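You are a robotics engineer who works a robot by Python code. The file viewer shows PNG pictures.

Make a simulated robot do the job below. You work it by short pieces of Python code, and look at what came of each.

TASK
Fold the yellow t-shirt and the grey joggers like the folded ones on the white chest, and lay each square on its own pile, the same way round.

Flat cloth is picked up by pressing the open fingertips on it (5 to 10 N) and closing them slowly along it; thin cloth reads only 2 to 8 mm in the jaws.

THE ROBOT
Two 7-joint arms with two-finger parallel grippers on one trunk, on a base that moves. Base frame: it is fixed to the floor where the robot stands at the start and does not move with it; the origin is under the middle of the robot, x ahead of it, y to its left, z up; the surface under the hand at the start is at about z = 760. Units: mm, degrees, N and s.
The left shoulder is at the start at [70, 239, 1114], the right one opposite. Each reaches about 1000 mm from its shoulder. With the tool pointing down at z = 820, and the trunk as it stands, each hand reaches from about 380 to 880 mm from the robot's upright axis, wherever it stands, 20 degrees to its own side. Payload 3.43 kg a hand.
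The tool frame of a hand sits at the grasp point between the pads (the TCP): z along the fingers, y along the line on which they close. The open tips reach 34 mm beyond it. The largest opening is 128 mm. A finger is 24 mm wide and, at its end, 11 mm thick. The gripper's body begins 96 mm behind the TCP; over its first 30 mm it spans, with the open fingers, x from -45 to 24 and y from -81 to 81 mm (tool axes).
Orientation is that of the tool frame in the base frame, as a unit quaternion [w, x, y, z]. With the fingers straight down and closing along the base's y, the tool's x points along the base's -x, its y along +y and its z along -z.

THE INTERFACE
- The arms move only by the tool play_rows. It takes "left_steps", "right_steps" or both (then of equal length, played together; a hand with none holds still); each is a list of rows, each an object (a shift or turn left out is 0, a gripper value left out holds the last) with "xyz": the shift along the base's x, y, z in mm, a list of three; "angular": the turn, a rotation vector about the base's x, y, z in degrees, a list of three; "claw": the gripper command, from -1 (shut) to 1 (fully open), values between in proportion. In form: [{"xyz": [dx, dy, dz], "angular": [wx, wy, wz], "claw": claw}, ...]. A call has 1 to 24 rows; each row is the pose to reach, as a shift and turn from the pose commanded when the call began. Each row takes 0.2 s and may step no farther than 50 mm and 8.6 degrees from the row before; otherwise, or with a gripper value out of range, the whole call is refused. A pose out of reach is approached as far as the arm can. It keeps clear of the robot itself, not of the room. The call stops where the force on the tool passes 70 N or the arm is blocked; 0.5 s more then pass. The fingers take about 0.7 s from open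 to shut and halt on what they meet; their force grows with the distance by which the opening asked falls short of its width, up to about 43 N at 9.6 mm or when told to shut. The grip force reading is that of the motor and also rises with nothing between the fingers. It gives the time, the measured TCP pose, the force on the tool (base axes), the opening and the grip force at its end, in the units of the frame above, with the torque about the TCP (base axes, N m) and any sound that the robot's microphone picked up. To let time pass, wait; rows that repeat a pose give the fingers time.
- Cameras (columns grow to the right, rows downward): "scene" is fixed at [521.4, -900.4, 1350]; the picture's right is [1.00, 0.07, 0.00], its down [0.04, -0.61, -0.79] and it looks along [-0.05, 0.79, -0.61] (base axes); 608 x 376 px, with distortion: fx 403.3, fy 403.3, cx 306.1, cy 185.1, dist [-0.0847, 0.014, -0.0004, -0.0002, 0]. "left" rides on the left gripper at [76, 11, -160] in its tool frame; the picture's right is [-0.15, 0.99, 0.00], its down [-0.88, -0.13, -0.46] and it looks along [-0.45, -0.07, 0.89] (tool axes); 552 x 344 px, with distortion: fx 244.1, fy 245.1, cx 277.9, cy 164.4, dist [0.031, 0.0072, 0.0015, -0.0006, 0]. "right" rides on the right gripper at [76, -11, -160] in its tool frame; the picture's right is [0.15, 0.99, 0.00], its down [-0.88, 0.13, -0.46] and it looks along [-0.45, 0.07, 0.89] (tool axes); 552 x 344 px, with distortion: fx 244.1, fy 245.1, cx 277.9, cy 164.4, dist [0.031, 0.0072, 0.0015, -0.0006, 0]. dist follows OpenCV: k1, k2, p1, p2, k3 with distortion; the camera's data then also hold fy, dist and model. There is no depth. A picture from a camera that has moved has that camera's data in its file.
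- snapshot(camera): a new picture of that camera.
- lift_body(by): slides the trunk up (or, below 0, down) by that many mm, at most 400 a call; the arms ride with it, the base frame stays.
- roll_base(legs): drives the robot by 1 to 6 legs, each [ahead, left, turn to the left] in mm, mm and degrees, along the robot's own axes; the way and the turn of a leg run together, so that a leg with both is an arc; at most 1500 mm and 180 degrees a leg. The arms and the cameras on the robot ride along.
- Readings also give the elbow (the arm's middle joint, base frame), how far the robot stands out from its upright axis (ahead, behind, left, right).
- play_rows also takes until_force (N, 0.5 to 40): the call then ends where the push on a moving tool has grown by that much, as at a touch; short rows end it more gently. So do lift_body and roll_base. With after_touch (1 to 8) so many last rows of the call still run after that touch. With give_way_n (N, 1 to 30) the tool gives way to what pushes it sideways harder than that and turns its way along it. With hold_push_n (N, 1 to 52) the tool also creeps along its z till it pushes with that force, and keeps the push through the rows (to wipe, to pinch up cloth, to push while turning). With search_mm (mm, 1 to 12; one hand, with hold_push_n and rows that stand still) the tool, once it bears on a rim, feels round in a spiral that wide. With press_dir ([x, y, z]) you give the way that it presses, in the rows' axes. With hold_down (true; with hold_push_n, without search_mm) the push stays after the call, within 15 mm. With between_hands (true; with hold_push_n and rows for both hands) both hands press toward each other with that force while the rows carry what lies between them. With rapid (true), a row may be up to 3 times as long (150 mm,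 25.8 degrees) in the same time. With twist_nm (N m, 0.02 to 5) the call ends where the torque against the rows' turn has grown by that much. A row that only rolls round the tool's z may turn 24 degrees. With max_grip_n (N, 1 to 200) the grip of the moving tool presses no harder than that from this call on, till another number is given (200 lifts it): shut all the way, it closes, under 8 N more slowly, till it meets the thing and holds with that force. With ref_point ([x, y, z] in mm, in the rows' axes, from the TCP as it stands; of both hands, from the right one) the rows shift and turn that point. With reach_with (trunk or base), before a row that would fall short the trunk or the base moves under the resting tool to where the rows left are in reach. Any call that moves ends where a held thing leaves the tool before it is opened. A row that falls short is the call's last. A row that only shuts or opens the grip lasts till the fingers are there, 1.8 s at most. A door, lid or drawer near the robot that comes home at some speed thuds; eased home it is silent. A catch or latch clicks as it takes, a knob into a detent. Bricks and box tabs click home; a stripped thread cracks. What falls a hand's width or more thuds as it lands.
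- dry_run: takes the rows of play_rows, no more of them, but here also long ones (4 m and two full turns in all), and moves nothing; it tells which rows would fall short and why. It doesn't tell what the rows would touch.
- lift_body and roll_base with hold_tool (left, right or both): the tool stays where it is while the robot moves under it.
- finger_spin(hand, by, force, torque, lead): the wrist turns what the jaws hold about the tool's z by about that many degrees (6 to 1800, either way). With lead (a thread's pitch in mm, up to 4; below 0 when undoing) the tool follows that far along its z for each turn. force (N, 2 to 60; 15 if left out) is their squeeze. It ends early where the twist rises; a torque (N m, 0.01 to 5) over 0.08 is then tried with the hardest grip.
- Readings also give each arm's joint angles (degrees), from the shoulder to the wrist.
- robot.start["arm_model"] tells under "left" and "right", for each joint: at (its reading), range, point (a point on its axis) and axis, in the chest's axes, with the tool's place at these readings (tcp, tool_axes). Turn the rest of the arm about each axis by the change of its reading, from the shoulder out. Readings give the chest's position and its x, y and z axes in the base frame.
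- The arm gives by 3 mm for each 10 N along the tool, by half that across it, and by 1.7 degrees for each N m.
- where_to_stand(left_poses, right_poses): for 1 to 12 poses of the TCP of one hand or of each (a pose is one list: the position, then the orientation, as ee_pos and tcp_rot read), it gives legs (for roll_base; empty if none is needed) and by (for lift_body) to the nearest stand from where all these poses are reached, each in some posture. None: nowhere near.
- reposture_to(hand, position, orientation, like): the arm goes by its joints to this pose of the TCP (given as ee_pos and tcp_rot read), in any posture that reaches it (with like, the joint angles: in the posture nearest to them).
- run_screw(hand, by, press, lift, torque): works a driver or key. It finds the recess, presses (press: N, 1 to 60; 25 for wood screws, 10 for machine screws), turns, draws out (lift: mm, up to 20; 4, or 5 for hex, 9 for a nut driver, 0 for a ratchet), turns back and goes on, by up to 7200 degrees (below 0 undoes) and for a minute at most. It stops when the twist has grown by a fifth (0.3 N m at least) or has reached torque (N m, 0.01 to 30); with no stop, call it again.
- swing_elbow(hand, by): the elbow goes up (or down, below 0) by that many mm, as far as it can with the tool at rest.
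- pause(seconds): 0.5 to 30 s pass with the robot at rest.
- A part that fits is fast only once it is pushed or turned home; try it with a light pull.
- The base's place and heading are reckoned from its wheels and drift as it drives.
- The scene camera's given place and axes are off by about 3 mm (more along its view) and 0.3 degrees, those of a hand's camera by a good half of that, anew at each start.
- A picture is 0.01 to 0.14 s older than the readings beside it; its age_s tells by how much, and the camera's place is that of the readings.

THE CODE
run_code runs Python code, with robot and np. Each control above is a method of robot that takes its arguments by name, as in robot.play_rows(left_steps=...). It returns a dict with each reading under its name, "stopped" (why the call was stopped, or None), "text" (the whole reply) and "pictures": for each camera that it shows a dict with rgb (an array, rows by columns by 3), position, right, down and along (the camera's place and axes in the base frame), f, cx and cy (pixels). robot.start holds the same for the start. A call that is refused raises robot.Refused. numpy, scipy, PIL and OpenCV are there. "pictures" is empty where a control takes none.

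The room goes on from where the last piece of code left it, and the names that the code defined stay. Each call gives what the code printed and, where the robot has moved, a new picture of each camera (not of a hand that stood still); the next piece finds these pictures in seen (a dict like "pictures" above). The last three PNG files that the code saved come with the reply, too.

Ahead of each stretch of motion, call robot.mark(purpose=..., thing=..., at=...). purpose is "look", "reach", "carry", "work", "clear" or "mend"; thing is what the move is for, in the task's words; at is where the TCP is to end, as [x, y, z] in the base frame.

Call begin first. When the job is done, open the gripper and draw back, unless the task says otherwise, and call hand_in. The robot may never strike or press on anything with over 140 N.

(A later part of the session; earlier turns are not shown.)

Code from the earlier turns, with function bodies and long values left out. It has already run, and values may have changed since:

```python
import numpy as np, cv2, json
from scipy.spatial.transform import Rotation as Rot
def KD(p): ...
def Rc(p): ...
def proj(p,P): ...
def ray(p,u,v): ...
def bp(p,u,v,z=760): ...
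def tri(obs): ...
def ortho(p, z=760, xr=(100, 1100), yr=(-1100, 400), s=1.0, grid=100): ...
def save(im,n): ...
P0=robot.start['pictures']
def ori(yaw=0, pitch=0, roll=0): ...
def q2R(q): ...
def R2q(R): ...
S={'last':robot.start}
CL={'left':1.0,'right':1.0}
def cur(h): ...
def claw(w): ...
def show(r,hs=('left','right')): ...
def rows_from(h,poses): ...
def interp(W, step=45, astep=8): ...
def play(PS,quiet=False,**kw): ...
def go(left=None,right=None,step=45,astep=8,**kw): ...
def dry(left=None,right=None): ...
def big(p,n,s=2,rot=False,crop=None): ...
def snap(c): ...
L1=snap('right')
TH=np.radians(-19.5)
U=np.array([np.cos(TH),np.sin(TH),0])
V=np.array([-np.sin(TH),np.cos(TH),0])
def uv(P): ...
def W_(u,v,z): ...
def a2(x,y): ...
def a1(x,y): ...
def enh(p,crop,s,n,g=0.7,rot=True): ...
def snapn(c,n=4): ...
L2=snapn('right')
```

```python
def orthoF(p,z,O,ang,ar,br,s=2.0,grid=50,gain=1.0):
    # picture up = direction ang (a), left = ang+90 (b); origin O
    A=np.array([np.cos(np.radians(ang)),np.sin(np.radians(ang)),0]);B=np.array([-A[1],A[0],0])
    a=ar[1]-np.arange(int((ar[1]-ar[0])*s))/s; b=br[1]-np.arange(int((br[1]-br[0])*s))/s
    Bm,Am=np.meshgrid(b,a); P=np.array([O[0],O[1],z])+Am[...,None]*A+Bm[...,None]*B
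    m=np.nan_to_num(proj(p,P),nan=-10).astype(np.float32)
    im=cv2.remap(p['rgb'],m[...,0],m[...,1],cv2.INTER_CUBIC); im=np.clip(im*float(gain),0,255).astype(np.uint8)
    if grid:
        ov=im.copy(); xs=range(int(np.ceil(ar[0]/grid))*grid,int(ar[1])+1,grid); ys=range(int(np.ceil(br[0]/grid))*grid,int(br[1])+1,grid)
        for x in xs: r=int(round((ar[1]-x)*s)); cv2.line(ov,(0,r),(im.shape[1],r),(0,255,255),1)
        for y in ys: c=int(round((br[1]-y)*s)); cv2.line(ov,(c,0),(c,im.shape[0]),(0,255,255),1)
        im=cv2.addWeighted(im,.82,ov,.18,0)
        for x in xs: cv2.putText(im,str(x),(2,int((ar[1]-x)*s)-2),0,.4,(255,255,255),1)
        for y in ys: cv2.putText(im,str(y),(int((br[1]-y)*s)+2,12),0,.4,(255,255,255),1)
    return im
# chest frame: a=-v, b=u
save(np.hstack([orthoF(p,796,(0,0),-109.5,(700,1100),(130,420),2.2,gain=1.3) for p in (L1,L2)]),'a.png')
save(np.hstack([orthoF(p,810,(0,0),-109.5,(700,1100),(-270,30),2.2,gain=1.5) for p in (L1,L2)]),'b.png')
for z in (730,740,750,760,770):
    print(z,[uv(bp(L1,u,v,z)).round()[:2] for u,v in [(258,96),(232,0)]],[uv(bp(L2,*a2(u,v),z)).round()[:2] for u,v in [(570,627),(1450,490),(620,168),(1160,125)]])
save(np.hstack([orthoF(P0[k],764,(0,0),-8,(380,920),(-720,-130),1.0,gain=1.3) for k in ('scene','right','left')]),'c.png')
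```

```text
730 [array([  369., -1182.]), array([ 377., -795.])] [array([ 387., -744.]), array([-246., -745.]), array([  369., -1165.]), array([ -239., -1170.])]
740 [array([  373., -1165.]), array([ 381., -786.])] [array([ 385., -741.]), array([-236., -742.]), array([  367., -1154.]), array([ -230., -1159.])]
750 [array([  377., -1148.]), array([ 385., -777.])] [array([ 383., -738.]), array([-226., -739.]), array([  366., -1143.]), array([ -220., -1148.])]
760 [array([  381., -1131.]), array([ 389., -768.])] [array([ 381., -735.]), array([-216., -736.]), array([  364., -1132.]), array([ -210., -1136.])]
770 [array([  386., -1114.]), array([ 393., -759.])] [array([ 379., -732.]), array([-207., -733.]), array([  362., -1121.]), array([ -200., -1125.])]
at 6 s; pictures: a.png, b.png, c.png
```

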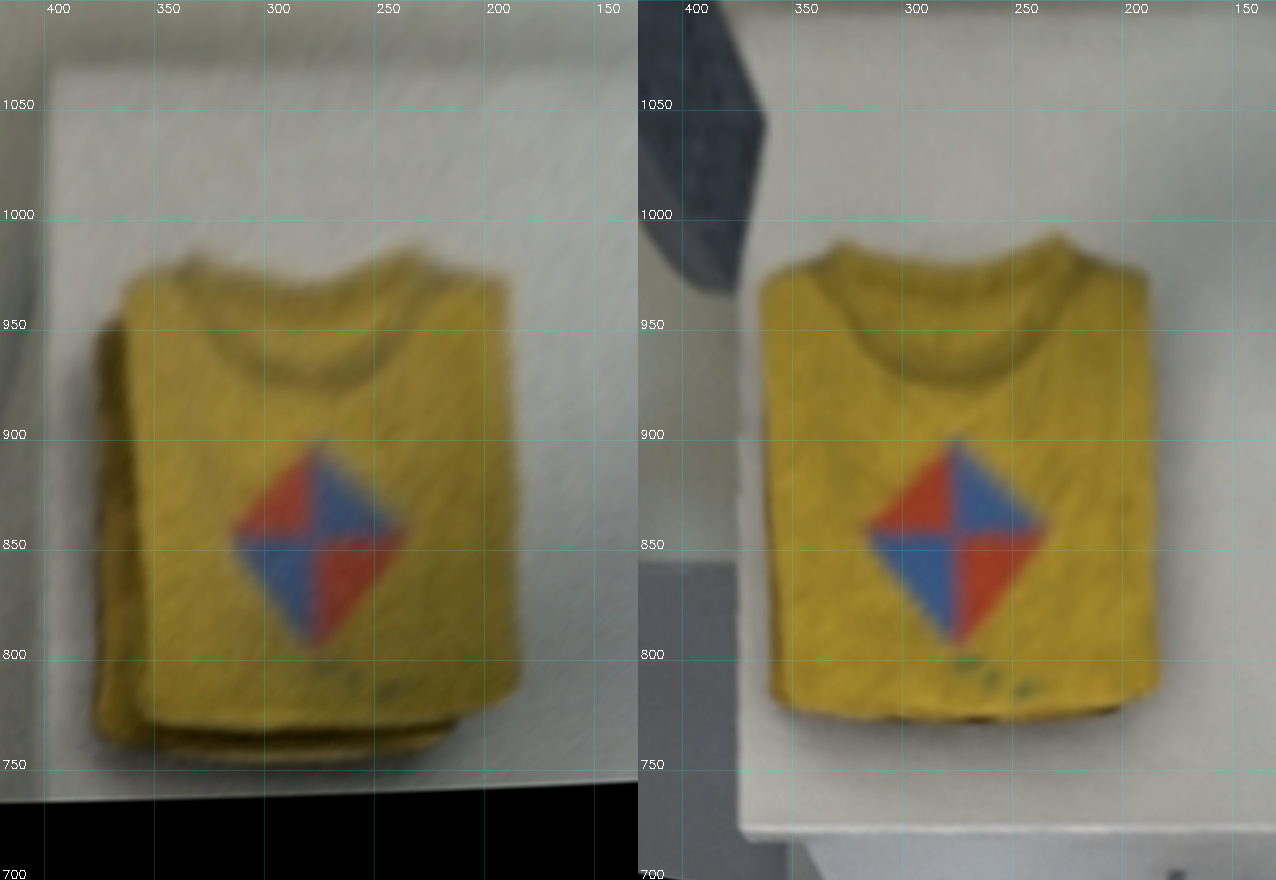

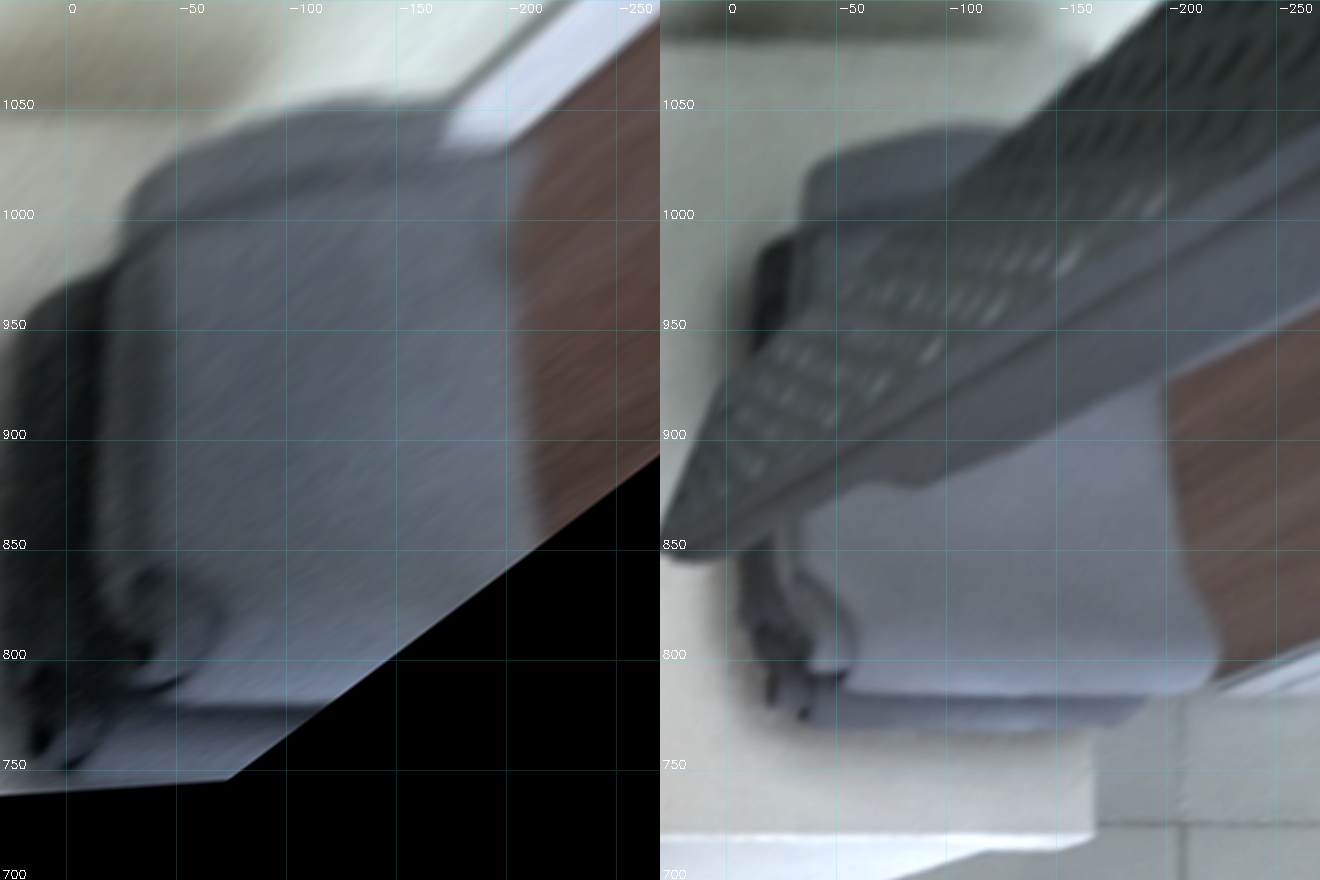

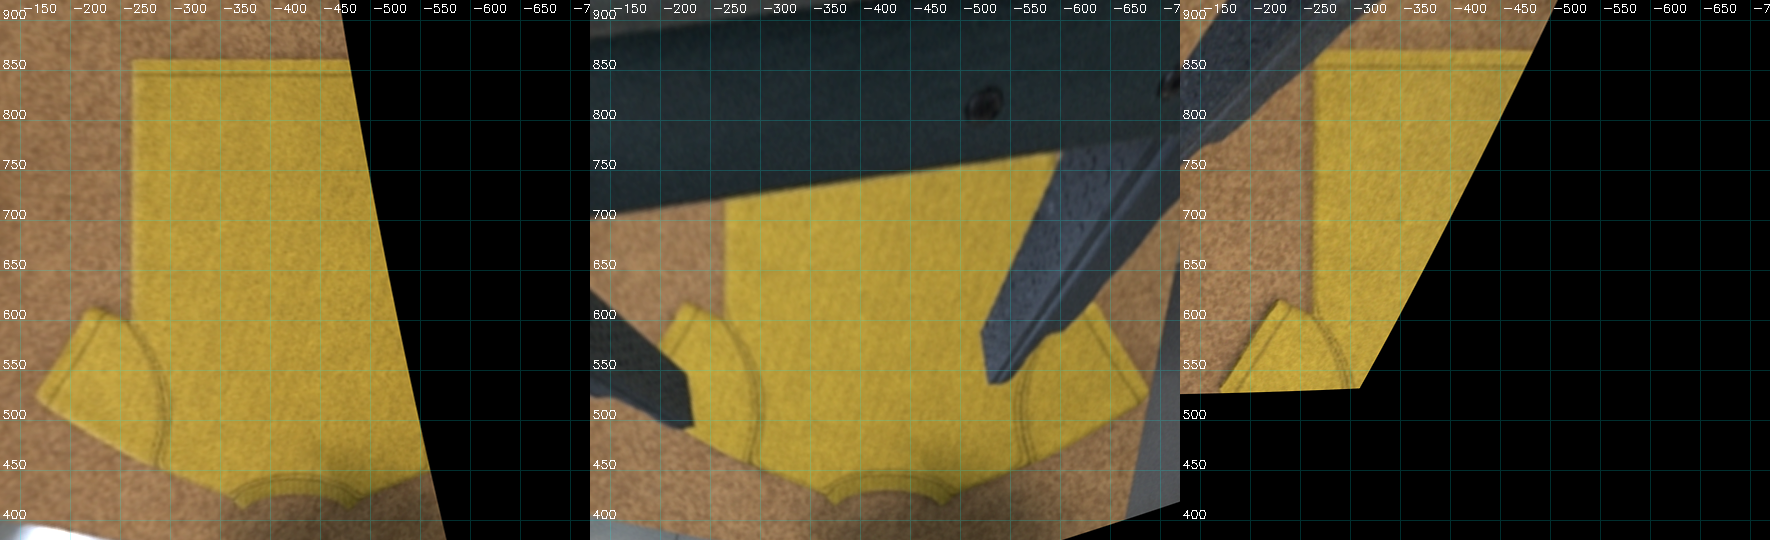

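```python
sc=snapn('scene'); SC0=sc
enh(sc,(70,190,290,376),5,'a.png',rot=False)
for z in (150,200,250,300):
    print(z,[bp(sc,u/2,v/2,z).round()[:2] for u,v in [(330,437),(445,440),(180,580),(228,660),(337,455),(257,630)]],[bp(P0['right'],u/2,v/2,z).round()[:2] for u,v in [(745,82),(885,95),(1030,0),(700,0)]])
print('table',[uv(bp(sc,u/2,v/2,760)).round() for u,v in [(645,248),(1072,339),(1088,750),(247,750)]])
print([uv(bp(P0['right'],u/2,v/2,760)).round() for u,v in [(232,0),(165,350),(520,0),(1100,350)]])
print([uv(bp(P0['left'],u/2,v/2,760)).round() for u,v in [(0,470),(140,485),(795,0),(645,430)]])
```

```text
150 [array([-191.,  368.]), array([ 68., 377.]), array([-342.,  -40.]), array([-178., -195.]), array([-156.,  313.]), array([-152., -132.])] [array([ 271., -108.]), array([257., 163.]), array([ 89., 336.]), array([ 159., -230.])]
200 [array([-161.,  315.]), array([ 87., 324.]), array([-306.,  -76.]), array([-149., -224.]), array([-127.,  262.]), array([-124., -164.])] [array([ 273., -125.]), array([260., 133.]), array([100., 298.]), array([ 167., -242.])]
250 [array([-131.,  262.]), array([106., 270.]), array([-270., -112.]), array([-120., -253.]), array([-99., 212.]), array([ -96., -196.])] [array([ 276., -143.]), array([263., 103.]), array([111., 260.]), array([ 174., -253.])]
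300 [array([-102.,  209.]), array([125., 217.]), array([-234., -148.]), array([ -91., -283.]), array([-71., 161.]), array([ -68., -228.])] [array([ 278., -160.]), array([266.,  73.]), array([121., 222.]), array([ 181., -265.])]
table [array([417., 322., 760.]), array([1012.,  325.,  760.]), array([1013., -266.,  760.]), array([ 422., -517.,  760.])]
[array([ 525., -572.,  760.]), array([ 861., -571.,  760.]), array([ 422., -384.,  760.]), array([419., 262., 760.])]
[array([1027., -322.,  760.]), array([1027., -193.,  760.]), array([472., 326., 760.]), array([852., 328., 760.])]
at 6 s; pictures: a.png
```

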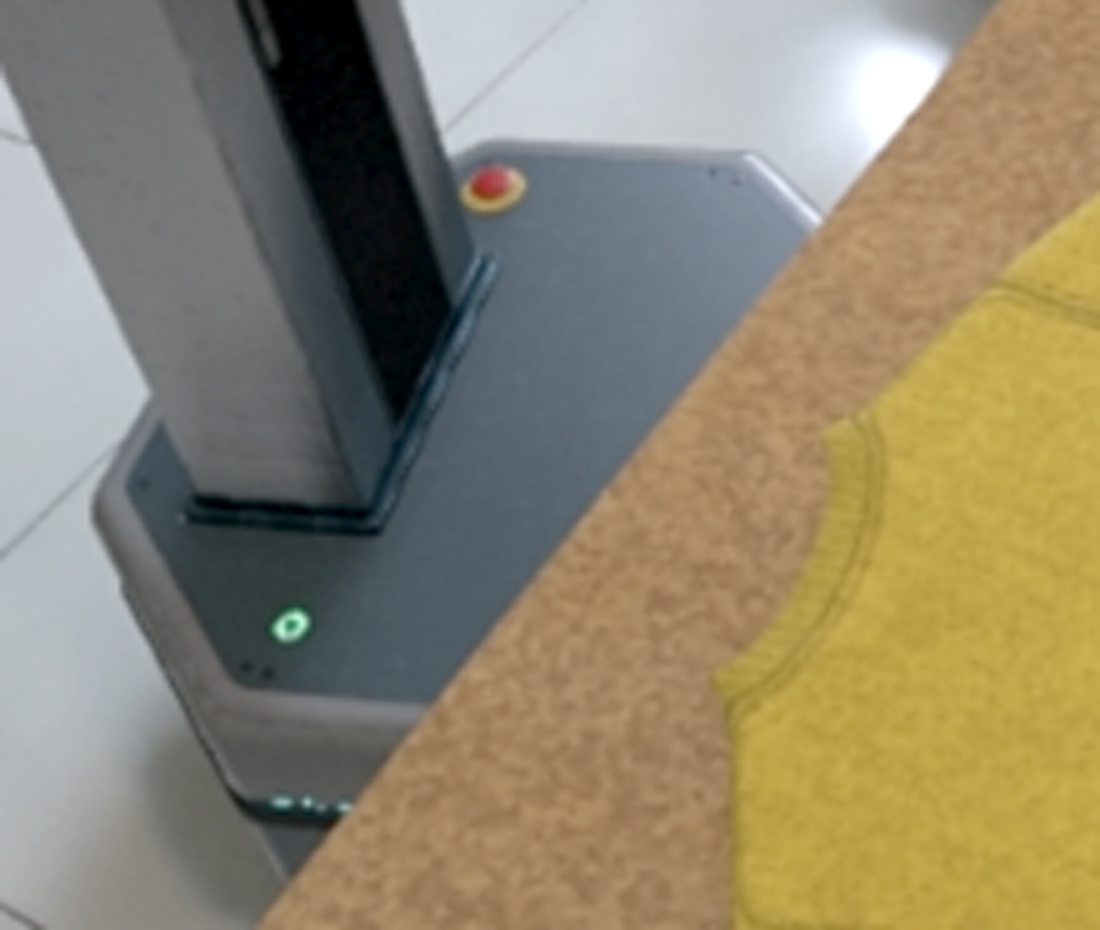

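```python
from scipy.optimize import least_squares
AM=robot.start['arm_model']
def fk(h,q):
    m=AM[h]; R=np.eye(3); t=np.zeros(3); pts=[]
    for i in range(7):
        p=np.array(m['point'][i]); a=np.array(m['axis'][i]); a=a/np.linalg.norm(a); pts.append(R@p+t)
        Ri=Rot.from_rotvec(a*np.radians(q[i]-m['at'][i])).as_matrix()
        t=R@(p-Ri@p)+t; R=R@Ri
    return R@np.array(m['tcp'])+t, R@np.array(m['tool_axes']).T, np.array(pts)
def ik(h,p,R,base,cz=1113,ez=60,q0=None):
    Rb=Rot.from_euler('z',base[2],degrees=True); O=np.array([base[0],base[1],cz])
    pc=Rb.inv().apply(np.asarray(p,float)-O); Rcx=Rb.inv()*R
    rg=np.array(AM[h]['range'])
    if q0 is None: q0=[100,35,-88,80,100,-90,30] if h=='left' else QR0
    def f(q):
        t,Rm,pts=fk(h,q)
        return np.r_[t-pc,(Rot.from_matrix(Rm)*Rcx.inv()).as_rotvec()*300,(pts[3][2]-ez)*0.02]
    s=least_squares(f,np.clip(q0,rg[:,0]+1,rg[:,1]-1),bounds=(rg[:,0],rg[:,1]))
    t,Rm,pts=fk(h,s.x)
    return s.x,np.linalg.norm(s.fun[:6]),Rb.apply(pts)+O
print(fk('right',S['last']['right_joint angles'])[0]+S['last']['chest position'])
SA=-8.0; A_=np.array([np.cos(np.radians(SA)),np.sin(np.radians(SA)),0]); B_=np.array([-A_[1],A_[0],0]); Z_=np.array([0,0,1.])
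def SF(a,b,z): return A_*a+B_*b+Z_*z
def tcp(tip,R): return np.asarray(tip,float)-34*R.apply([0,0,1])
QR0=[100,35,-88,80,100,-90,30]
base=list(W_(90,-230,0)[:2])+[-35]; print(base)
tests=[('left',SF(840,-290,762),ori(SA,20)),('left',SF(840,-400,790),ori(SA,20,35)),('left',SF(835,-566,762),ori(SA,25)),('left',SF(835,-456,790),ori(SA,25,-35)),
('right',SF(540,-210,762),ori(SA,10)),('right',SF(540,-210,900),ori(SA,10)),('right',SF(540,-470,790),ori(SA,10,35)),('right',SF(540,-646,762),ori(SA,10)),('right',SF(540,-386,790),ori(SA,10,-35)),
('left',SF(845,-370,770),ori(SA-35,30)),('right',SF(845,-486,770),ori(SA+35,30)),('left',SF(450,-370,790),ori(SA-35,45)),('right',SF(450,-486,790),ori(SA+35,45))]
for h,t,R in tests:
    q,e,pts=ik(h,tcp(t,R),R,base); print(h,t.round(),q.round(),round(e,1),'elbow',uv(pts[3]).round(),'wrist',uv(pts[5]).round())
```

```text
[  -2.64208354 -747.85422303 1132.65181001]
[np.float64(8.062156574528757), np.float64(-246.85016028224044), -35]
left [ 791. -404.  762.] [ 103.   36. -127.   89.   79.  -57.   86.] 0.0 elbow [ 624.  114. 1173.] wrist [ 790. -135. 1016.]
left [ 776. -513.  790.] [  93.   -7. -147.   33.  109.  -87.   68.] 0.1 elbow [ 608. -196. 1111.] wrist [ 860. -391.  998.]
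left [ 748. -677.  762.] [  99.   -7. -147.   47.  114.  -50.   78.] 0.0 elbow [ 607. -194. 1155.] wrist [ 819. -411. 1007.]
left [ 763. -568.  790.] [ 102.   33. -132.   89.   68.  -18.   97.] 0.0 elbow [ 630.   91. 1173.] wrist [ 787. -147.  990.]
right [ 506. -283.  762.] [ 100.  -20. -113.   93.   88.  -63.   87.] 0.0 elbow [ 511. -413. 1173.] wrist [ 525. -107. 1028.]
right [ 506. -283.  900.] [ 98. -15. -89.  94.  88. -87.  83.] 0.0 elbow [ 515. -445. 1173.] wrist [ 525. -107. 1166.]
right [ 469. -541.  790.] [ 101.   26. -123.  102.  129.  -33.   17.] 0.0 elbow [ 426. -738. 1173.] wrist [ 616. -512. 1008.]
right [ 445. -715.  762.] [ 101.   30. -120.  103.   87.  -57.   46.] 0.0 elbow [ 407. -761. 1173.] wrist [ 612. -535. 1028.]
right [ 481. -457.  790.] [ 101.  -19. -117.   93.   86.  -93.   86.] 0.0 elbow [ 512. -420. 1173.] wrist [ 538. -127. 1008.]
left [ 785. -484.  770.] [ 103.   36. -129.   92.   70.  -40.   62.] 0.0 elbow [ 625.  109. 1173.] wrist [ 778. -140. 1004.]
right [ 769. -599.  770.] [  93.  -13. -145.   33.  164.  -42.  -43.] 0.1 elbow [ 520. -478. 1113.] wrist [ 832. -406. 1004.]
left [ 394. -429.  790.] [ 103.   -5. -138.  144.   36.  -93.  156.] 51.0 elbow [ 606. -187. 1183.] wrist [ 358. -248.  961.]
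right [ 378. -544.  790.] [ 103.   37. -136.  138.   11.  -34.   83.] 0.0 elbow [ 366. -800. 1173.] wrist [ 406. -525.  981.]
at 6 s; pictures: none, as the robot has not moved
```

```python
pr=[470,-300,1040]; Rr=ori(20,5)
q,e,pts=ik('right',pr,Rr,[3,0,0],ez=90); print(q.round(),e,pts[3].round())
q0=np.array(S['last']['right_joint angles'])
for t in np.linspace(0,1,9):
    tt,Rm,pts=fk('right',q0+(q-q0)*t); print(round(t,2),(tt+[0,0,1113]).round(),Rm[:,2].round(2),(pts[3]+[0,0,1113]).round())
QRT=q
```

```text
[111.  61. -88. 125. 107. -97.  46.] 3.318651298417206e-12 [ 289. -595. 1203.]
0.0 [  -5. -746. 1133.] [-0.18 -0.25 -0.95] [-231. -494. 1288.]
0.12 [ 203. -687. 1082.] [ 0.44  0.07 -0.9 ] [-198. -554. 1234.]
0.25 [ 361. -605. 1137.] [ 0.8   0.39 -0.46] [-147. -604. 1187.]
0.38 [ 462. -565. 1224.] [0.9  0.43 0.02] [ -81. -639. 1150.]
0.5 [ 542. -559. 1262.] [0.94 0.25 0.23] [  -6. -661. 1128.]
0.62 [ 613. -528. 1228.] [0.99 0.11 0.06] [  74. -667. 1123.]
0.75 [ 640. -443. 1147.] [ 0.92  0.14 -0.36] [ 153. -658. 1135.]
0.88 [ 584. -346. 1069.] [ 0.59  0.2  -0.78] [ 225. -633. 1162.]
1.0 [ 467. -300. 1040.] [ 0.08  0.03 -1.  ] [ 286. -595. 1203.]
at 6 s; pictures: none, as the robot has not moved
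```

```python
def drive(x,y,hd,**kw):
    bx,by,bh=S['last']['robot x, y, heading']
    d=Rot.from_euler('z',-bh,degrees=True).apply([x-bx,y-by,0])[:2]; th=np.radians(hd-bh)
    if abs(th)>1e-4:
        M=np.array([[np.sin(th),-(1-np.cos(th))],[1-np.cos(th),np.sin(th)]])/th; d=np.linalg.solve(M,d)
    r=robot.roll_base(legs=[[float(d[0]),float(d[1]),float(hd-bh)]],**kw); S['last']=r; show(r); return r
def mark(p,t,at): robot.mark(purpose=p,thing=t,at=[float(round(a)) for a in at])
mark('reach','yellow t-shirt',SF(540,-210,800))
r=robot.reposture_to(hand='right',position=pr,orientation=R2q(Rr),like=[float(a) for a in QRT]); S['last']=r; show(r)
if not r['stopped']:
    b=W_(90,-255,0); r=drive(b[0],b[1],-38); print(r['text'])
```

```text
t 14.3 stopped None base [3.1, 2.2, 0.2] chest z 1113.8
  left [650.4, -31.4, 1010.8] F [0.8, 0.0, -0.1] w 128.0 g 0.1 J [102.4, 8.0, -88.6, 74.7, 101.0, -96.2, 67.6] E [489.0, 267.0, 1207.0]
  right [470.0, -299.6, 1039.5] F [0.3, -0.2, 0.5] w 128.0 g 0.1 J [110.2, 60.6, -85.8, 125.9, 107.1, -98.0, 47.2] E [293.0, -597.0, 1199.0]
t 16.9 stopped None base [-8.3, -281.9, -37.4] chest z 1113.8
  left [490.9, -706.5, 1010.6] F [0.3, -0.1, 0.2] w 128.0 g 0.0 J [102.4, 7.9, -88.6, 74.7, 101.0, -96.2, 67.6] E [544.0, -371.0, 1207.0]
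  right [184.2, -809.5, 1039.4] F [0.0, 0.0, 0.5] w 128.0 g 0.1 J [110.2, 60.7, -85.8, 125.8, 107.2, -98.1, 47.1] E [-136.0, -936.0, 1198.0]
t: 16.9
left_ee_pos: [490.9, -706.5, 1010.6]
left_tcp_rot: [-0.001, 0.321, 0.947, 0.002]
left_contact_force: [0.3, -0.1, 0.2]
left_ft_torque: [0.01, 0.07, 0.01]
left_grip_width: 128.0
left_grasp_force: 0.0
left_joint angles: [102.4, 7.9, -88.6, 74.7, 101.0, -96.2, 67.6]
left_elbow: [544.0, -371.0, 1207.0]
right_ee_pos: [184.2, -809.5, 1039.4]
right_tcp_rot: [0.043, 0.154, 0.987, -0.005]
right_contact_force: [0.0, 0.0, 0.5]
right_ft_torque: [0.01, 0.01, 0.0]
right_grip_width: 128.0
right_grasp_force: 0.1
right_joint angles: [110.2, 60.7, -85.8, 125.8, 107.2, -98.1, 47.1]
right_elbow: [-136.0, -936.0, 1198.0]
trunk travel left (down, up): [-594.0, 346.0]
robot x, y, heading: [-8.3, -281.9, -37.4]
stands out: [700.0, 300.0, 330.0, 670.0]
chest position: [-3.1, -289.5, 1113.8]
chest axes: [[0.7933, -0.6088, -0.0041], [0.6088, 0.7933, 0.0025], [0.0018, -0.0045, 1.0]]
at 17 s; pictures: scene, right, left
```

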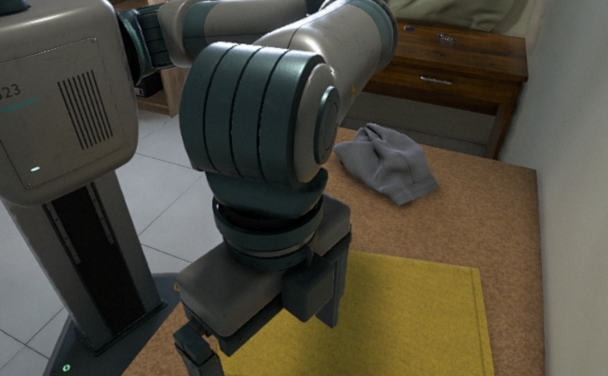

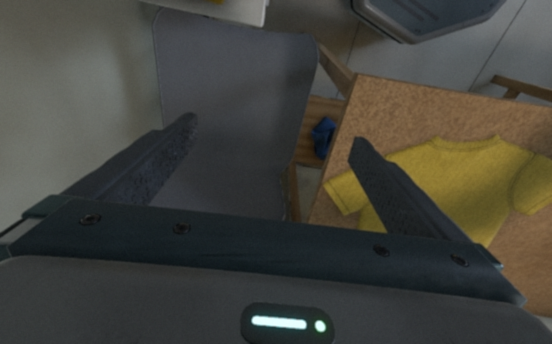

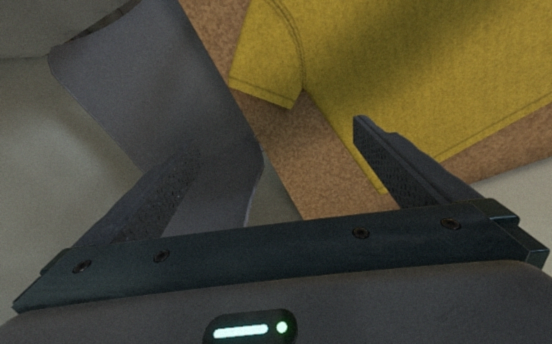

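```python
Pl=snapn('left');Pr=snapn('right');Pl1,Pr1=Pl,Pr
save(orthoF(Pl,763,(0,0),SA,(380,950),(-740,-130),1.6,gain=1.3),'a.png')
save(orthoF(Pr,763,(0,0),SA,(330,900),(-740,-130),1.6,gain=1.3),'b.png')
print([uv(bp(Pr,u,v,30)).round() for u,v in [(495,76),(550,90),(320,42)]])
```

```text
[array([442., 265.,  30.]), array([461., 532.,  30.]), array([ 440., -531.,   30.])]
at 17 s; pictures: a.png, b.png
```

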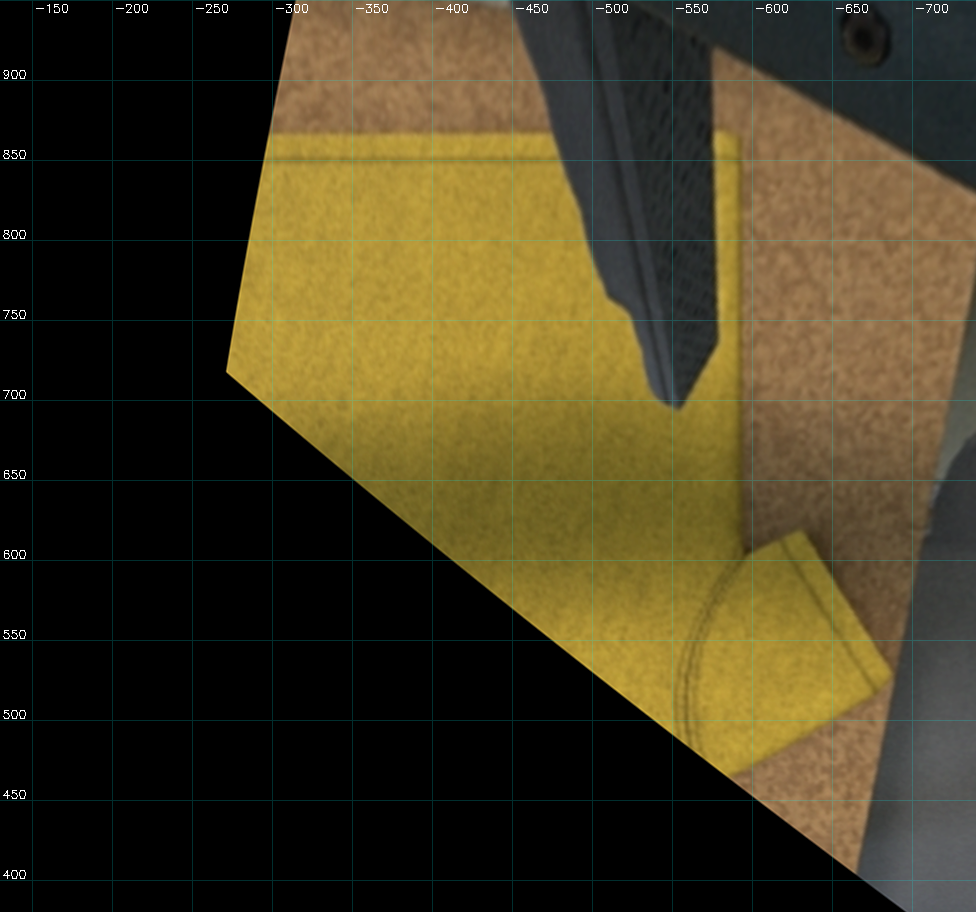

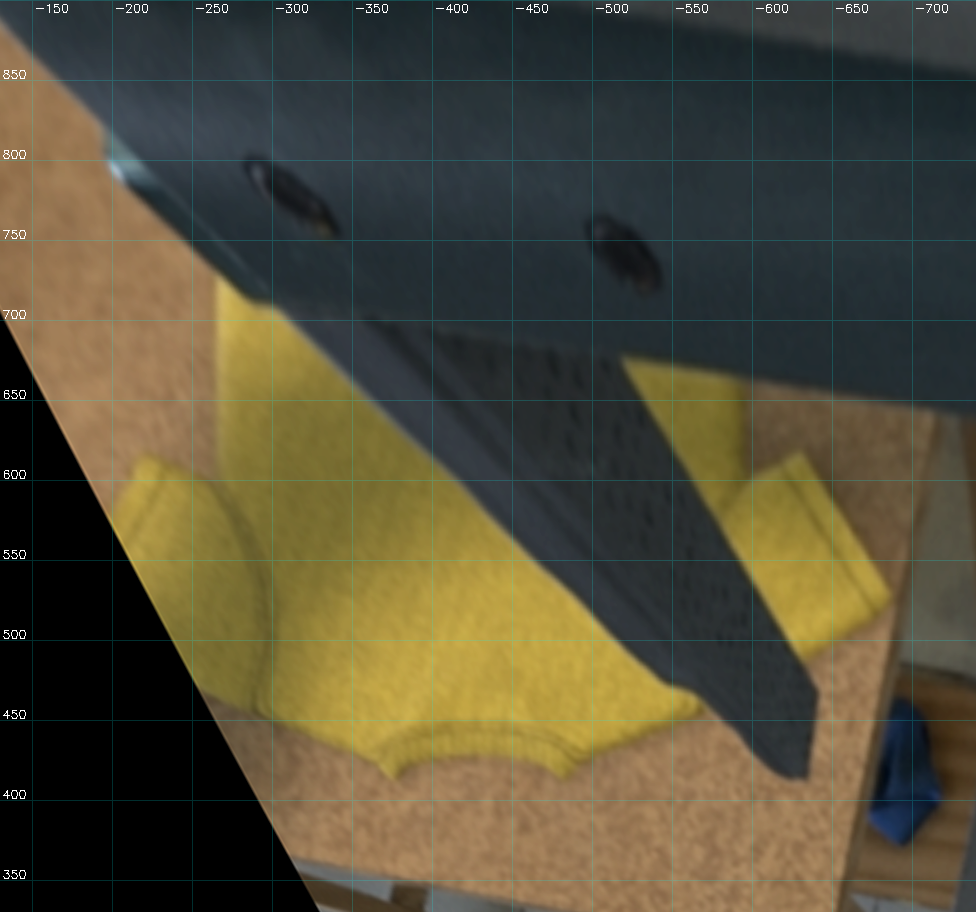

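```python
RL=ori(SA,8); RR=ori(SA,0)
tl=tcp(SF(848,-286,800),RL); tr=tcp(SF(543,-204,800),RR)
Lw=[(tcp(SF(800,-400,930),RL),RL,60),(tl,RL,32)]
Rw=[(tcp(SF(470,-400,930),RR),RR,60),(tr,RR,32)]
d=dry(Lw,Rw)
if 'every row' in d['text']:
    mark('reach','yellow t-shirt',tl); r=go(Lw,Rw)
    Pl=snapn('left');Pr=snapn('right')
    save(orthoF(Pl,763,(0,0),SA,(700,950),(-450,-150),3,gain=1.2),'a.png')
    save(orthoF(Pr,763,(0,0),SA,(420,670),(-400,-100),3,gain=1.2),'b.png')
```

```text
right hand would fall short: row 2 (row 2: joint 2 at its end (1 is at the shoulder); short by 29.0 mm and 0.0 degrees; no clear posture reaches the last pose from here; it does with the base 71.0 mm ahead and 71.0 to the left; it does with the tool turned by [15.0, -2.0, 0.0] degrees about the base axes; with reach_with the robot looks for a place from which the rows are in reach)
at 17 s; pictures: scene
```

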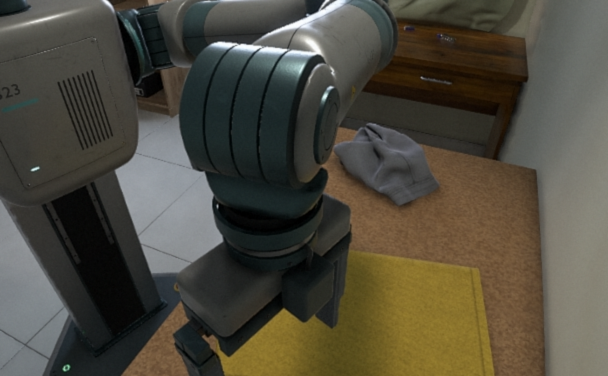

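```python
def cb(): r=S['last']; return [r['chest position'][0],r['chest position'][1],r['robot x, y, heading'][2]]
for yw,pt in [(0,0),(0,15),(0,25),(20,20),(60,20),(90,15),(90,25)]:
    R=ori(SA+yw,pt)
    for ez in (0,80):
        q,e,pts=ik('right',tcp(SF(543,-204,762),R),R,cb(),ez=ez); print(yw,pt,ez,q.round(),round(e,1),uv(pts[5]).round())
```

```text
0 0 0 [ 76. -23. -90.  79.  77. -90.  72.] 19.2 [ 568. -116. 1032.]
0 0 80 [ 76. -23. -90.  79.  77. -90.  72.] 19.3 [ 568. -116. 1032.]
0 15 0 [ 74. -23. -92.  89.  60. -91.  81.] 1.4 [ 504. -107. 1023.]
0 15 80 [ 75. -23. -93.  89.  61. -90.  82.] 1.7 [ 504. -108. 1023.]
0 25 0 [  80.  -23. -100.   96.   55.  -85.   93.] 0.2 [ 461. -115. 1007.]
0 25 80 [  80.  -23. -100.   96.   56.  -85.   93.] 0.4 [ 461. -115. 1007.]
20 20 0 [  91.  -21. -106.   95.   70.  -66.   74.] 0.0 [ 494. -140. 1016.]
20 20 80 [  97.  -23. -110.   95.   73.  -60.   76.] 0.1 [ 494. -140. 1016.]
60 20 0 [  91.  -16. -106.   92.   83.  -54.   22.] 0.0 [ 543. -179. 1016.]
60 20 80 [ 104.  -21. -118.   92.   95.  -38.   23.] 0.0 [ 543. -179. 1016.]
90 15 0 [  91.  -19. -106.   81.   99.  -60.  -21.] 0.0 [ 587. -160. 1023.]
90 15 80 [ 101.  -23. -116.   81.  114.  -48.  -26.] 0.0 [ 587. -160. 1023.]
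90 25 0 [  91.  -15. -108.   85.  105.  -48.  -26.] 0.0 [ 596. -204. 1007.]
90 25 80 [ 104.  -21. -123.   85.  129.  -33.  -38.] 0.0 [ 596. -204. 1007.]
at 17 s; pictures: none, as the robot has not moved
```

```python
RL=ori(SA,8); RR=ori(SA+85,18)
tl=tcp(SF(848,-286,795),RL); tr=tcp(SF(546,-206,795),RR)
Rm=ori(SA+45,12)
Lw=[(tcp(SF(800,-400,920),RL),RL,64),(tl,RL,32)]
Rw=[(tcp(SF(450,-450,920),Rm),Rm,64),(tr,RR,32)]
d=dry(Lw,Rw)
if 'every row' in d['text']:
    mark('reach','yellow t-shirt',tl); r=go(Lw,Rw)
    Pl=snapn('left');Pr=snapn('right')
    save(orthoF(Pl,763,(0,0),SA,(700,950),(-450,-150),3,gain=1.2),'a.png')
    save(orthoF(Pr,763,(0,0),SA,(420,670),(-400,-100),3,gain=1.2),'b.png')
```

```text
every row is in reach
t 21.5 stopped None base [-8.3, -281.9, -37.4] chest z 1113.7
  left [795.7, -398.1, 829.4] F [0.0, -0.5, 0.4] w 31.9 g 0.1 J [90.4, 48.6, -98.0, 82.9, 83.9, -78.7, 64.9] E [623.0, -86.0, 1111.0]
  right [510.5, -289.0, 827.4] F [-1.0, 1.1, 0.6] w 31.9 g 0.0 J [83.7, -15.2, -92.9, 86.0, 87.9, -70.5, -13.7] E [312.0, -648.0, 1068.0]
at 21 s; pictures: scene, right, left, a.png, b.png
```

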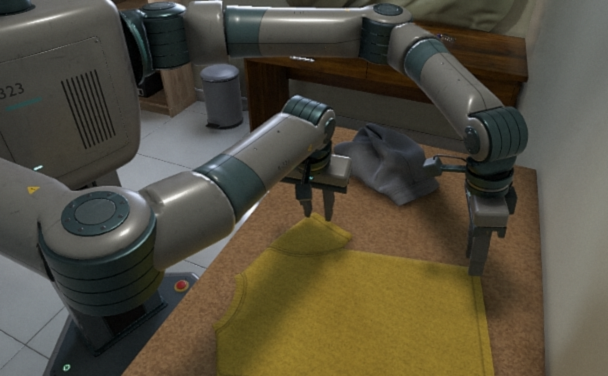

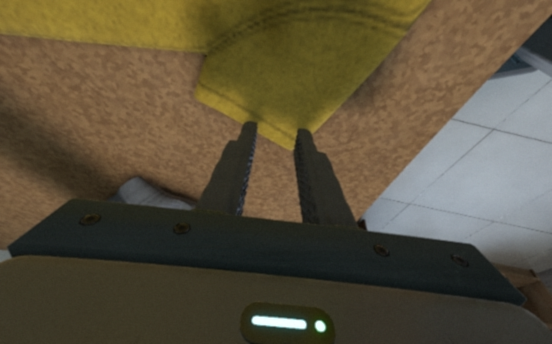

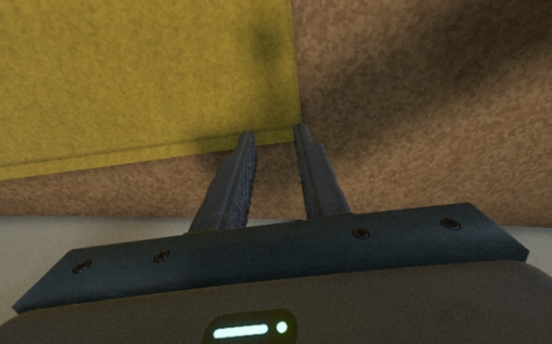

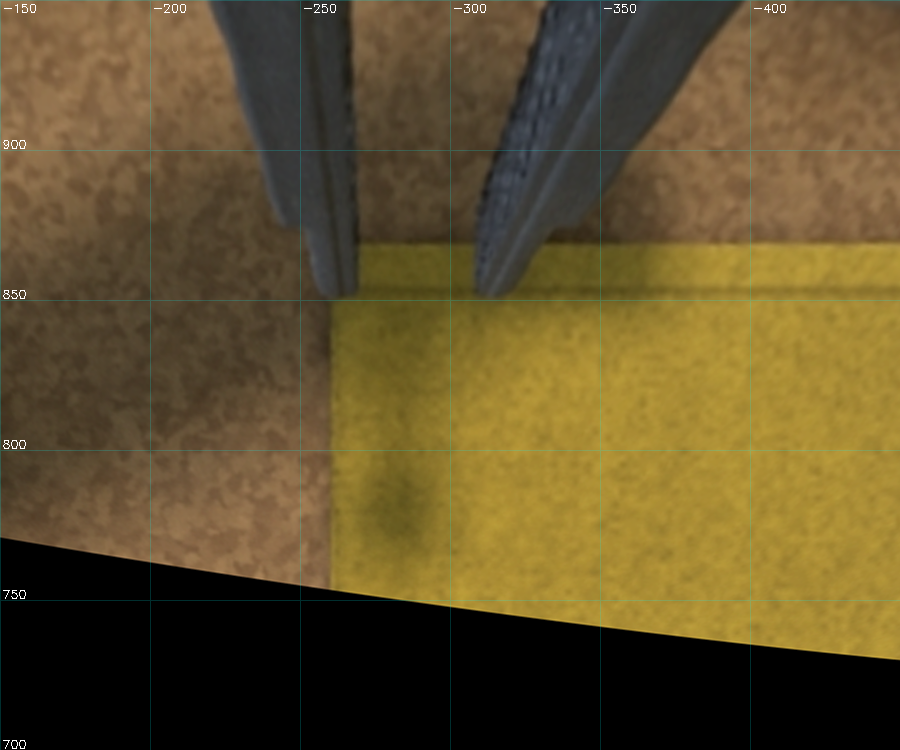

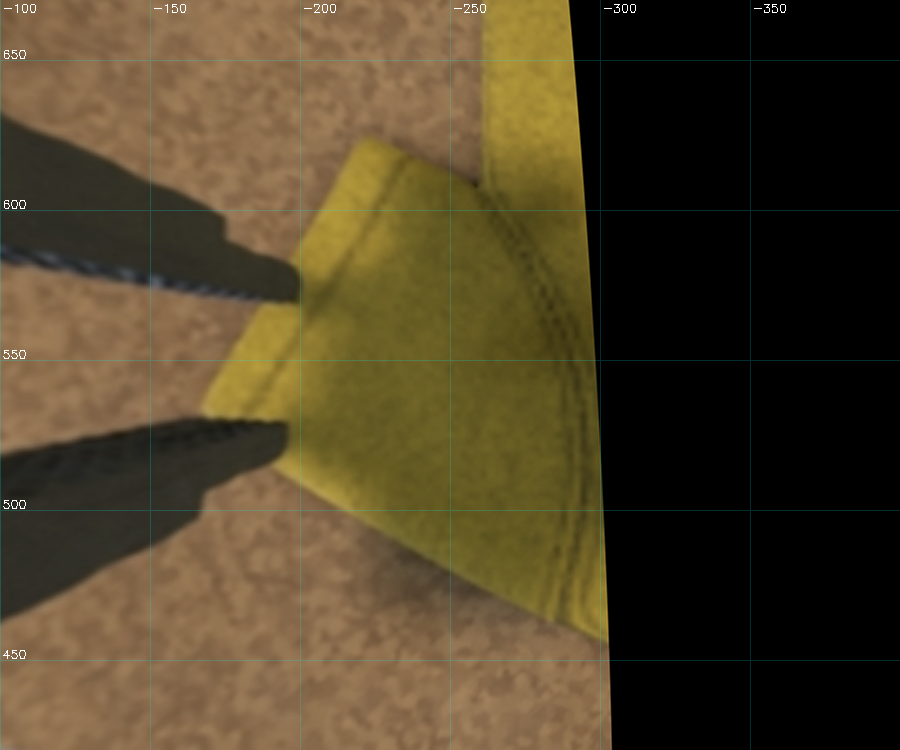

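```python
def tip(h): p,R=cur(h); return p+34*R.apply([0,0,1])
def sf(P): return np.array([P@A_,P@B_,P[2]]).round(1)
def pinch(hands,w0,f=7,pre=4,n=8,**kw):
    args={}
    for h in hands:
        w=w0[h] if isinstance(w0,dict) else w0
        args[h+'_steps']=[{'claw':claw(w)}]*pre+[{'claw':claw(w*(1-k/n))} for k in range(1,n+1)]+[{'claw':-1.0}]
    r=robot.play_rows(**args,hold_push_n=f,**kw); S['last']=r
    for h in hands: CL[h]=-1.0
    show(r,hands); return r
tl=tcp(SF(851,-282,770),RL); tr=tcp(SF(552,-203,772),RR)
mark('reach','yellow t-shirt',tl)
r=go([(tl,RL,None)],[(tr,RR,None)],step=12)
if not r['stopped']:
    r=pinch(('left','right'),32,press_dir=[0,0,-1]); print(r['text']); print(sf(tip('left')),sf(tip('right')))
```

```text
t 22.6 stopped None base [-8.3, -281.9, -37.4] chest z 1113.7
  left [798.4, -397.1, 804.2] F [-0.5, -0.1, 0.8] w 31.9 g 0.0 J [88.1, 48.4, -98.2, 82.1, 82.3, -76.5, 64.9] E [623.0, -88.0, 1099.0]
  right [516.3, -288.3, 804.0] F [-0.8, 0.6, 0.8] w 31.9 g 0.0 J [81.7, -15.9, -94.4, 83.6, 86.8, -69.7, -15.7] E [312.0, -641.0, 1053.0]
t 27.1 stopped None base [-8.2, -281.9, -37.4] chest z 1113.7
  left [799.0, -397.6, 797.2] F [-1.4, -0.7, 6.7] w 2.2 g 43.4 J [87.1, 48.0, -97.8, 81.2, 82.1, -76.1, 64.2] E [623.0, -90.0, 1094.0]
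  right [515.9, -288.1, 797.9] F [0.7, 0.1, 7.8] w 2.2 g 42.5 J [80.9, -15.9, -94.6, 83.3, 86.2, -69.3, -15.9] E [311.0, -641.0, 1048.0]
t: 27.1
left_ee_pos: [799.0, -397.6, 797.2]
left_tcp_rot: [0.07, 0.071, 0.995, -0.005]
left_contact_force: [-1.4, -0.7, 6.7]
left_mean force: [-1.0, -0.79, 5.84]
left_ft_torque: [0.09, -0.04, 0.03]
left_grip_width: 2.2
left_grasp_force: 43.4
left_joint angles: [87.1, 48.0, -97.8, 81.2, 82.1, -76.1, 64.2]
left_elbow: [623.0, -90.0, 1094.0]
right_ee_pos: [515.9, -288.1, 797.9]
right_tcp_rot: [0.123, -0.616, 0.772, 0.097]
right_contact_force: [0.7, 0.1, 7.8]
right_mean force: [-0.58, 0.38, 5.83]
right_ft_torque: [-0.14, -0.15, -0.02]
right_grip_width: 2.2
right_grasp_force: 42.5
right_joint angles: [80.9, -15.9, -94.6, 83.3, 86.2, -69.3, -15.9]
right_elbow: [311.0, -641.0, 1048.0]
left joints allow a turn about the tool's z of: [230.0, -110.0]
right joints allow a turn about the tool's z of: [190.0, -150.0]
trunk travel left (down, up): [-594.0, 346.0]
robot x, y, heading: [-8.2, -281.9, -37.4]
stands out: [750.0, 300.0, 610.0, 310.0]
chest position: [-0.8, -285.4, 1113.7]
chest axes: [[0.7937, -0.6083, -0.0034], [0.6083, 0.7937, -0.0017], [0.0037, -0.0007, 1.0]]
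[ 851.3 -282.5  763.5] [ 551.9 -203.   765.6]
at 27 s; pictures: scene, right, left
```

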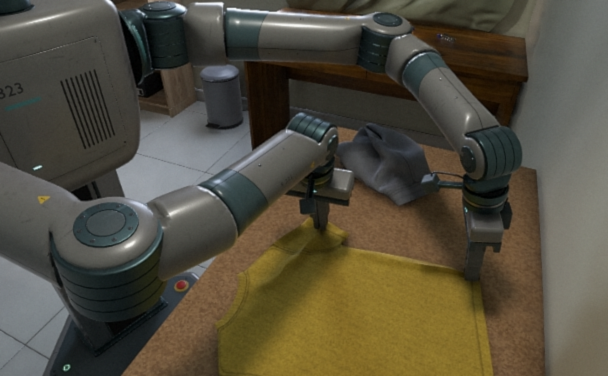

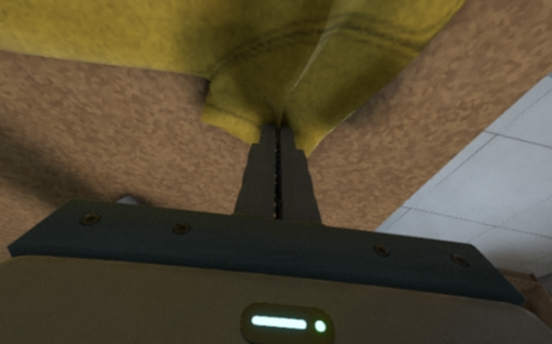

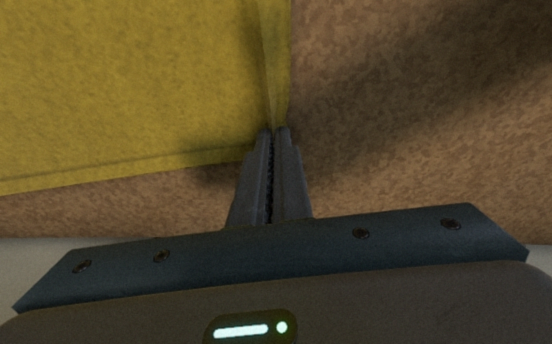

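```python
sc=snapn('scene')
o0=orthoF(SC0,763,(0,0),SA,(380,920),(-560,-130),1.5,grid=0,gain=1.3); o1=orthoF(sc,763,(0,0),SA,(380,920),(-560,-130),1.5,grid=0,gain=1.3)
def hp(o): g=cv2.cvtColor(o,cv2.COLOR_RGB2GRAY).astype(np.float32); return g/ (cv2.GaussianBlur(g,(0,0),6)+1)
g0,g1=hp(o0),hp(o1)
for a,b in [(820,-430),(820,-360),(700,-430),(600,-430),(520,-450),(470,-470)]:
    r_,c_=int((920-a)*1.5),int((-130-b)*1.5); T=g0[r_-30:r_+30,c_-30:c_+30]; m=cv2.matchTemplate(g1[r_-65:r_+65,c_-65:c_+65],T,cv2.TM_CCOEFF_NORMED); _,mx,_,l=cv2.minMaxLoc(m)
    print(a,b,'da',-(l[1]-35)/1.5,'db',-(l[0]-35)/1.5,round(mx,2))
save(np.hstack([orthoF(p,763,(0,0),SA,(380,920),(-560,-130),1.5,gain=1.3) for p in (SC0,sc)]),'a.png')
```

```text
820 -430 da -2.6666666666666665 db 12.0 0.86
820 -360 da -2.6666666666666665 db 12.0 0.65
700 -430 da 1.3333333333333333 db 7.333333333333333 0.92
600 -430 da 1.3333333333333333 db 6.0 0.88
520 -450 da 2.0 db 4.666666666666667 0.89
470 -470 da 2.6666666666666665 db 4.0 0.87
at 27 s; pictures: a.png
```

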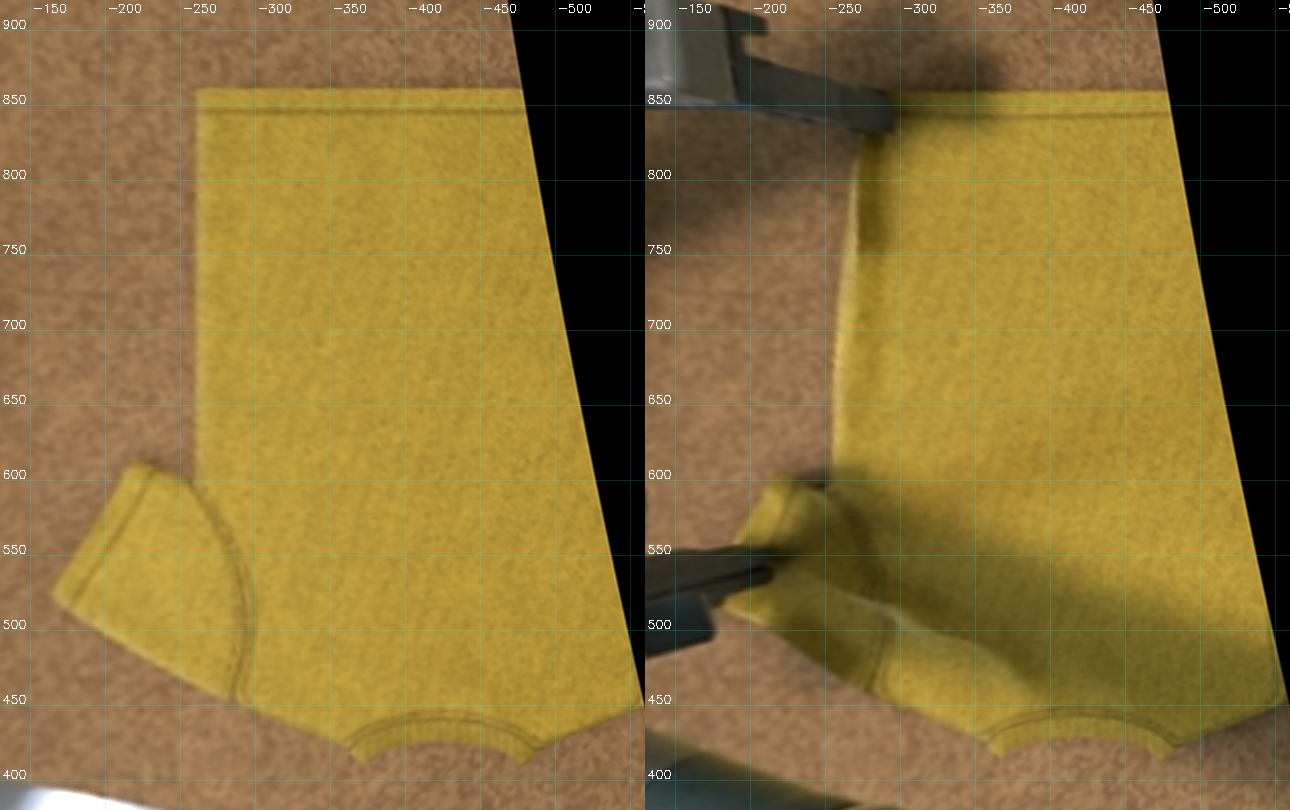

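```python
def arc(t0,t1,hgt,Ra,Rb,n=14,pw=1.0):
    out=[]; rv=(Rb*Ra.inv()).as_rotvec()
    for k in range(1,n+1):
        t=k/n; th=np.pi*t; s=(1-np.cos(th))/2
        R=Rot.from_rotvec(rv*min(1,t*pw))*Ra
        out.append((tcp(t0+(t1-t0)*s+Z_*hgt*np.sin(th),R),R,None))
    return out
Lw=arc(tip('left'),SF(848,-360,783),30,RL,ori(SA,12,36),n=16,pw=1.2)
Rw=arc(tip('right'),SF(552,-442,790),88,RR,ori(SA+88,50),n=16,pw=1.2)
d=dry(Lw,Rw)
if 'every row' in d['text']:
    mark('work','yellow t-shirt',Lw[-1][0]); r=play({'left':Lw,'right':Rw})
    sc=snapn('scene'); big(sc,'a.png',3,crop=(180,130,560,376))
```

```text
every row is in reach
t 30.9 stopped None base [-8.3, -281.9, -37.4] chest z 1113.5
  left [780.3, -493.2, 806.2] F [-0.1, 0.4, 3.1] w 2.2 g 42.8 J [87.6, 15.7, -108.4, 50.7, 75.1, -101.7, 68.3] E [582.0, -324.0, 1086.0]
  right [480.4, -540.8, 810.0] F [-1.2, 1.9, 2.0] w 2.2 g 42.8 J [64.8, 20.4, -74.4, 89.4, 107.5, -66.4, -59.9] E [131.0, -842.0, 946.0]
at 31 s; pictures: scene, right, left, a.png
```

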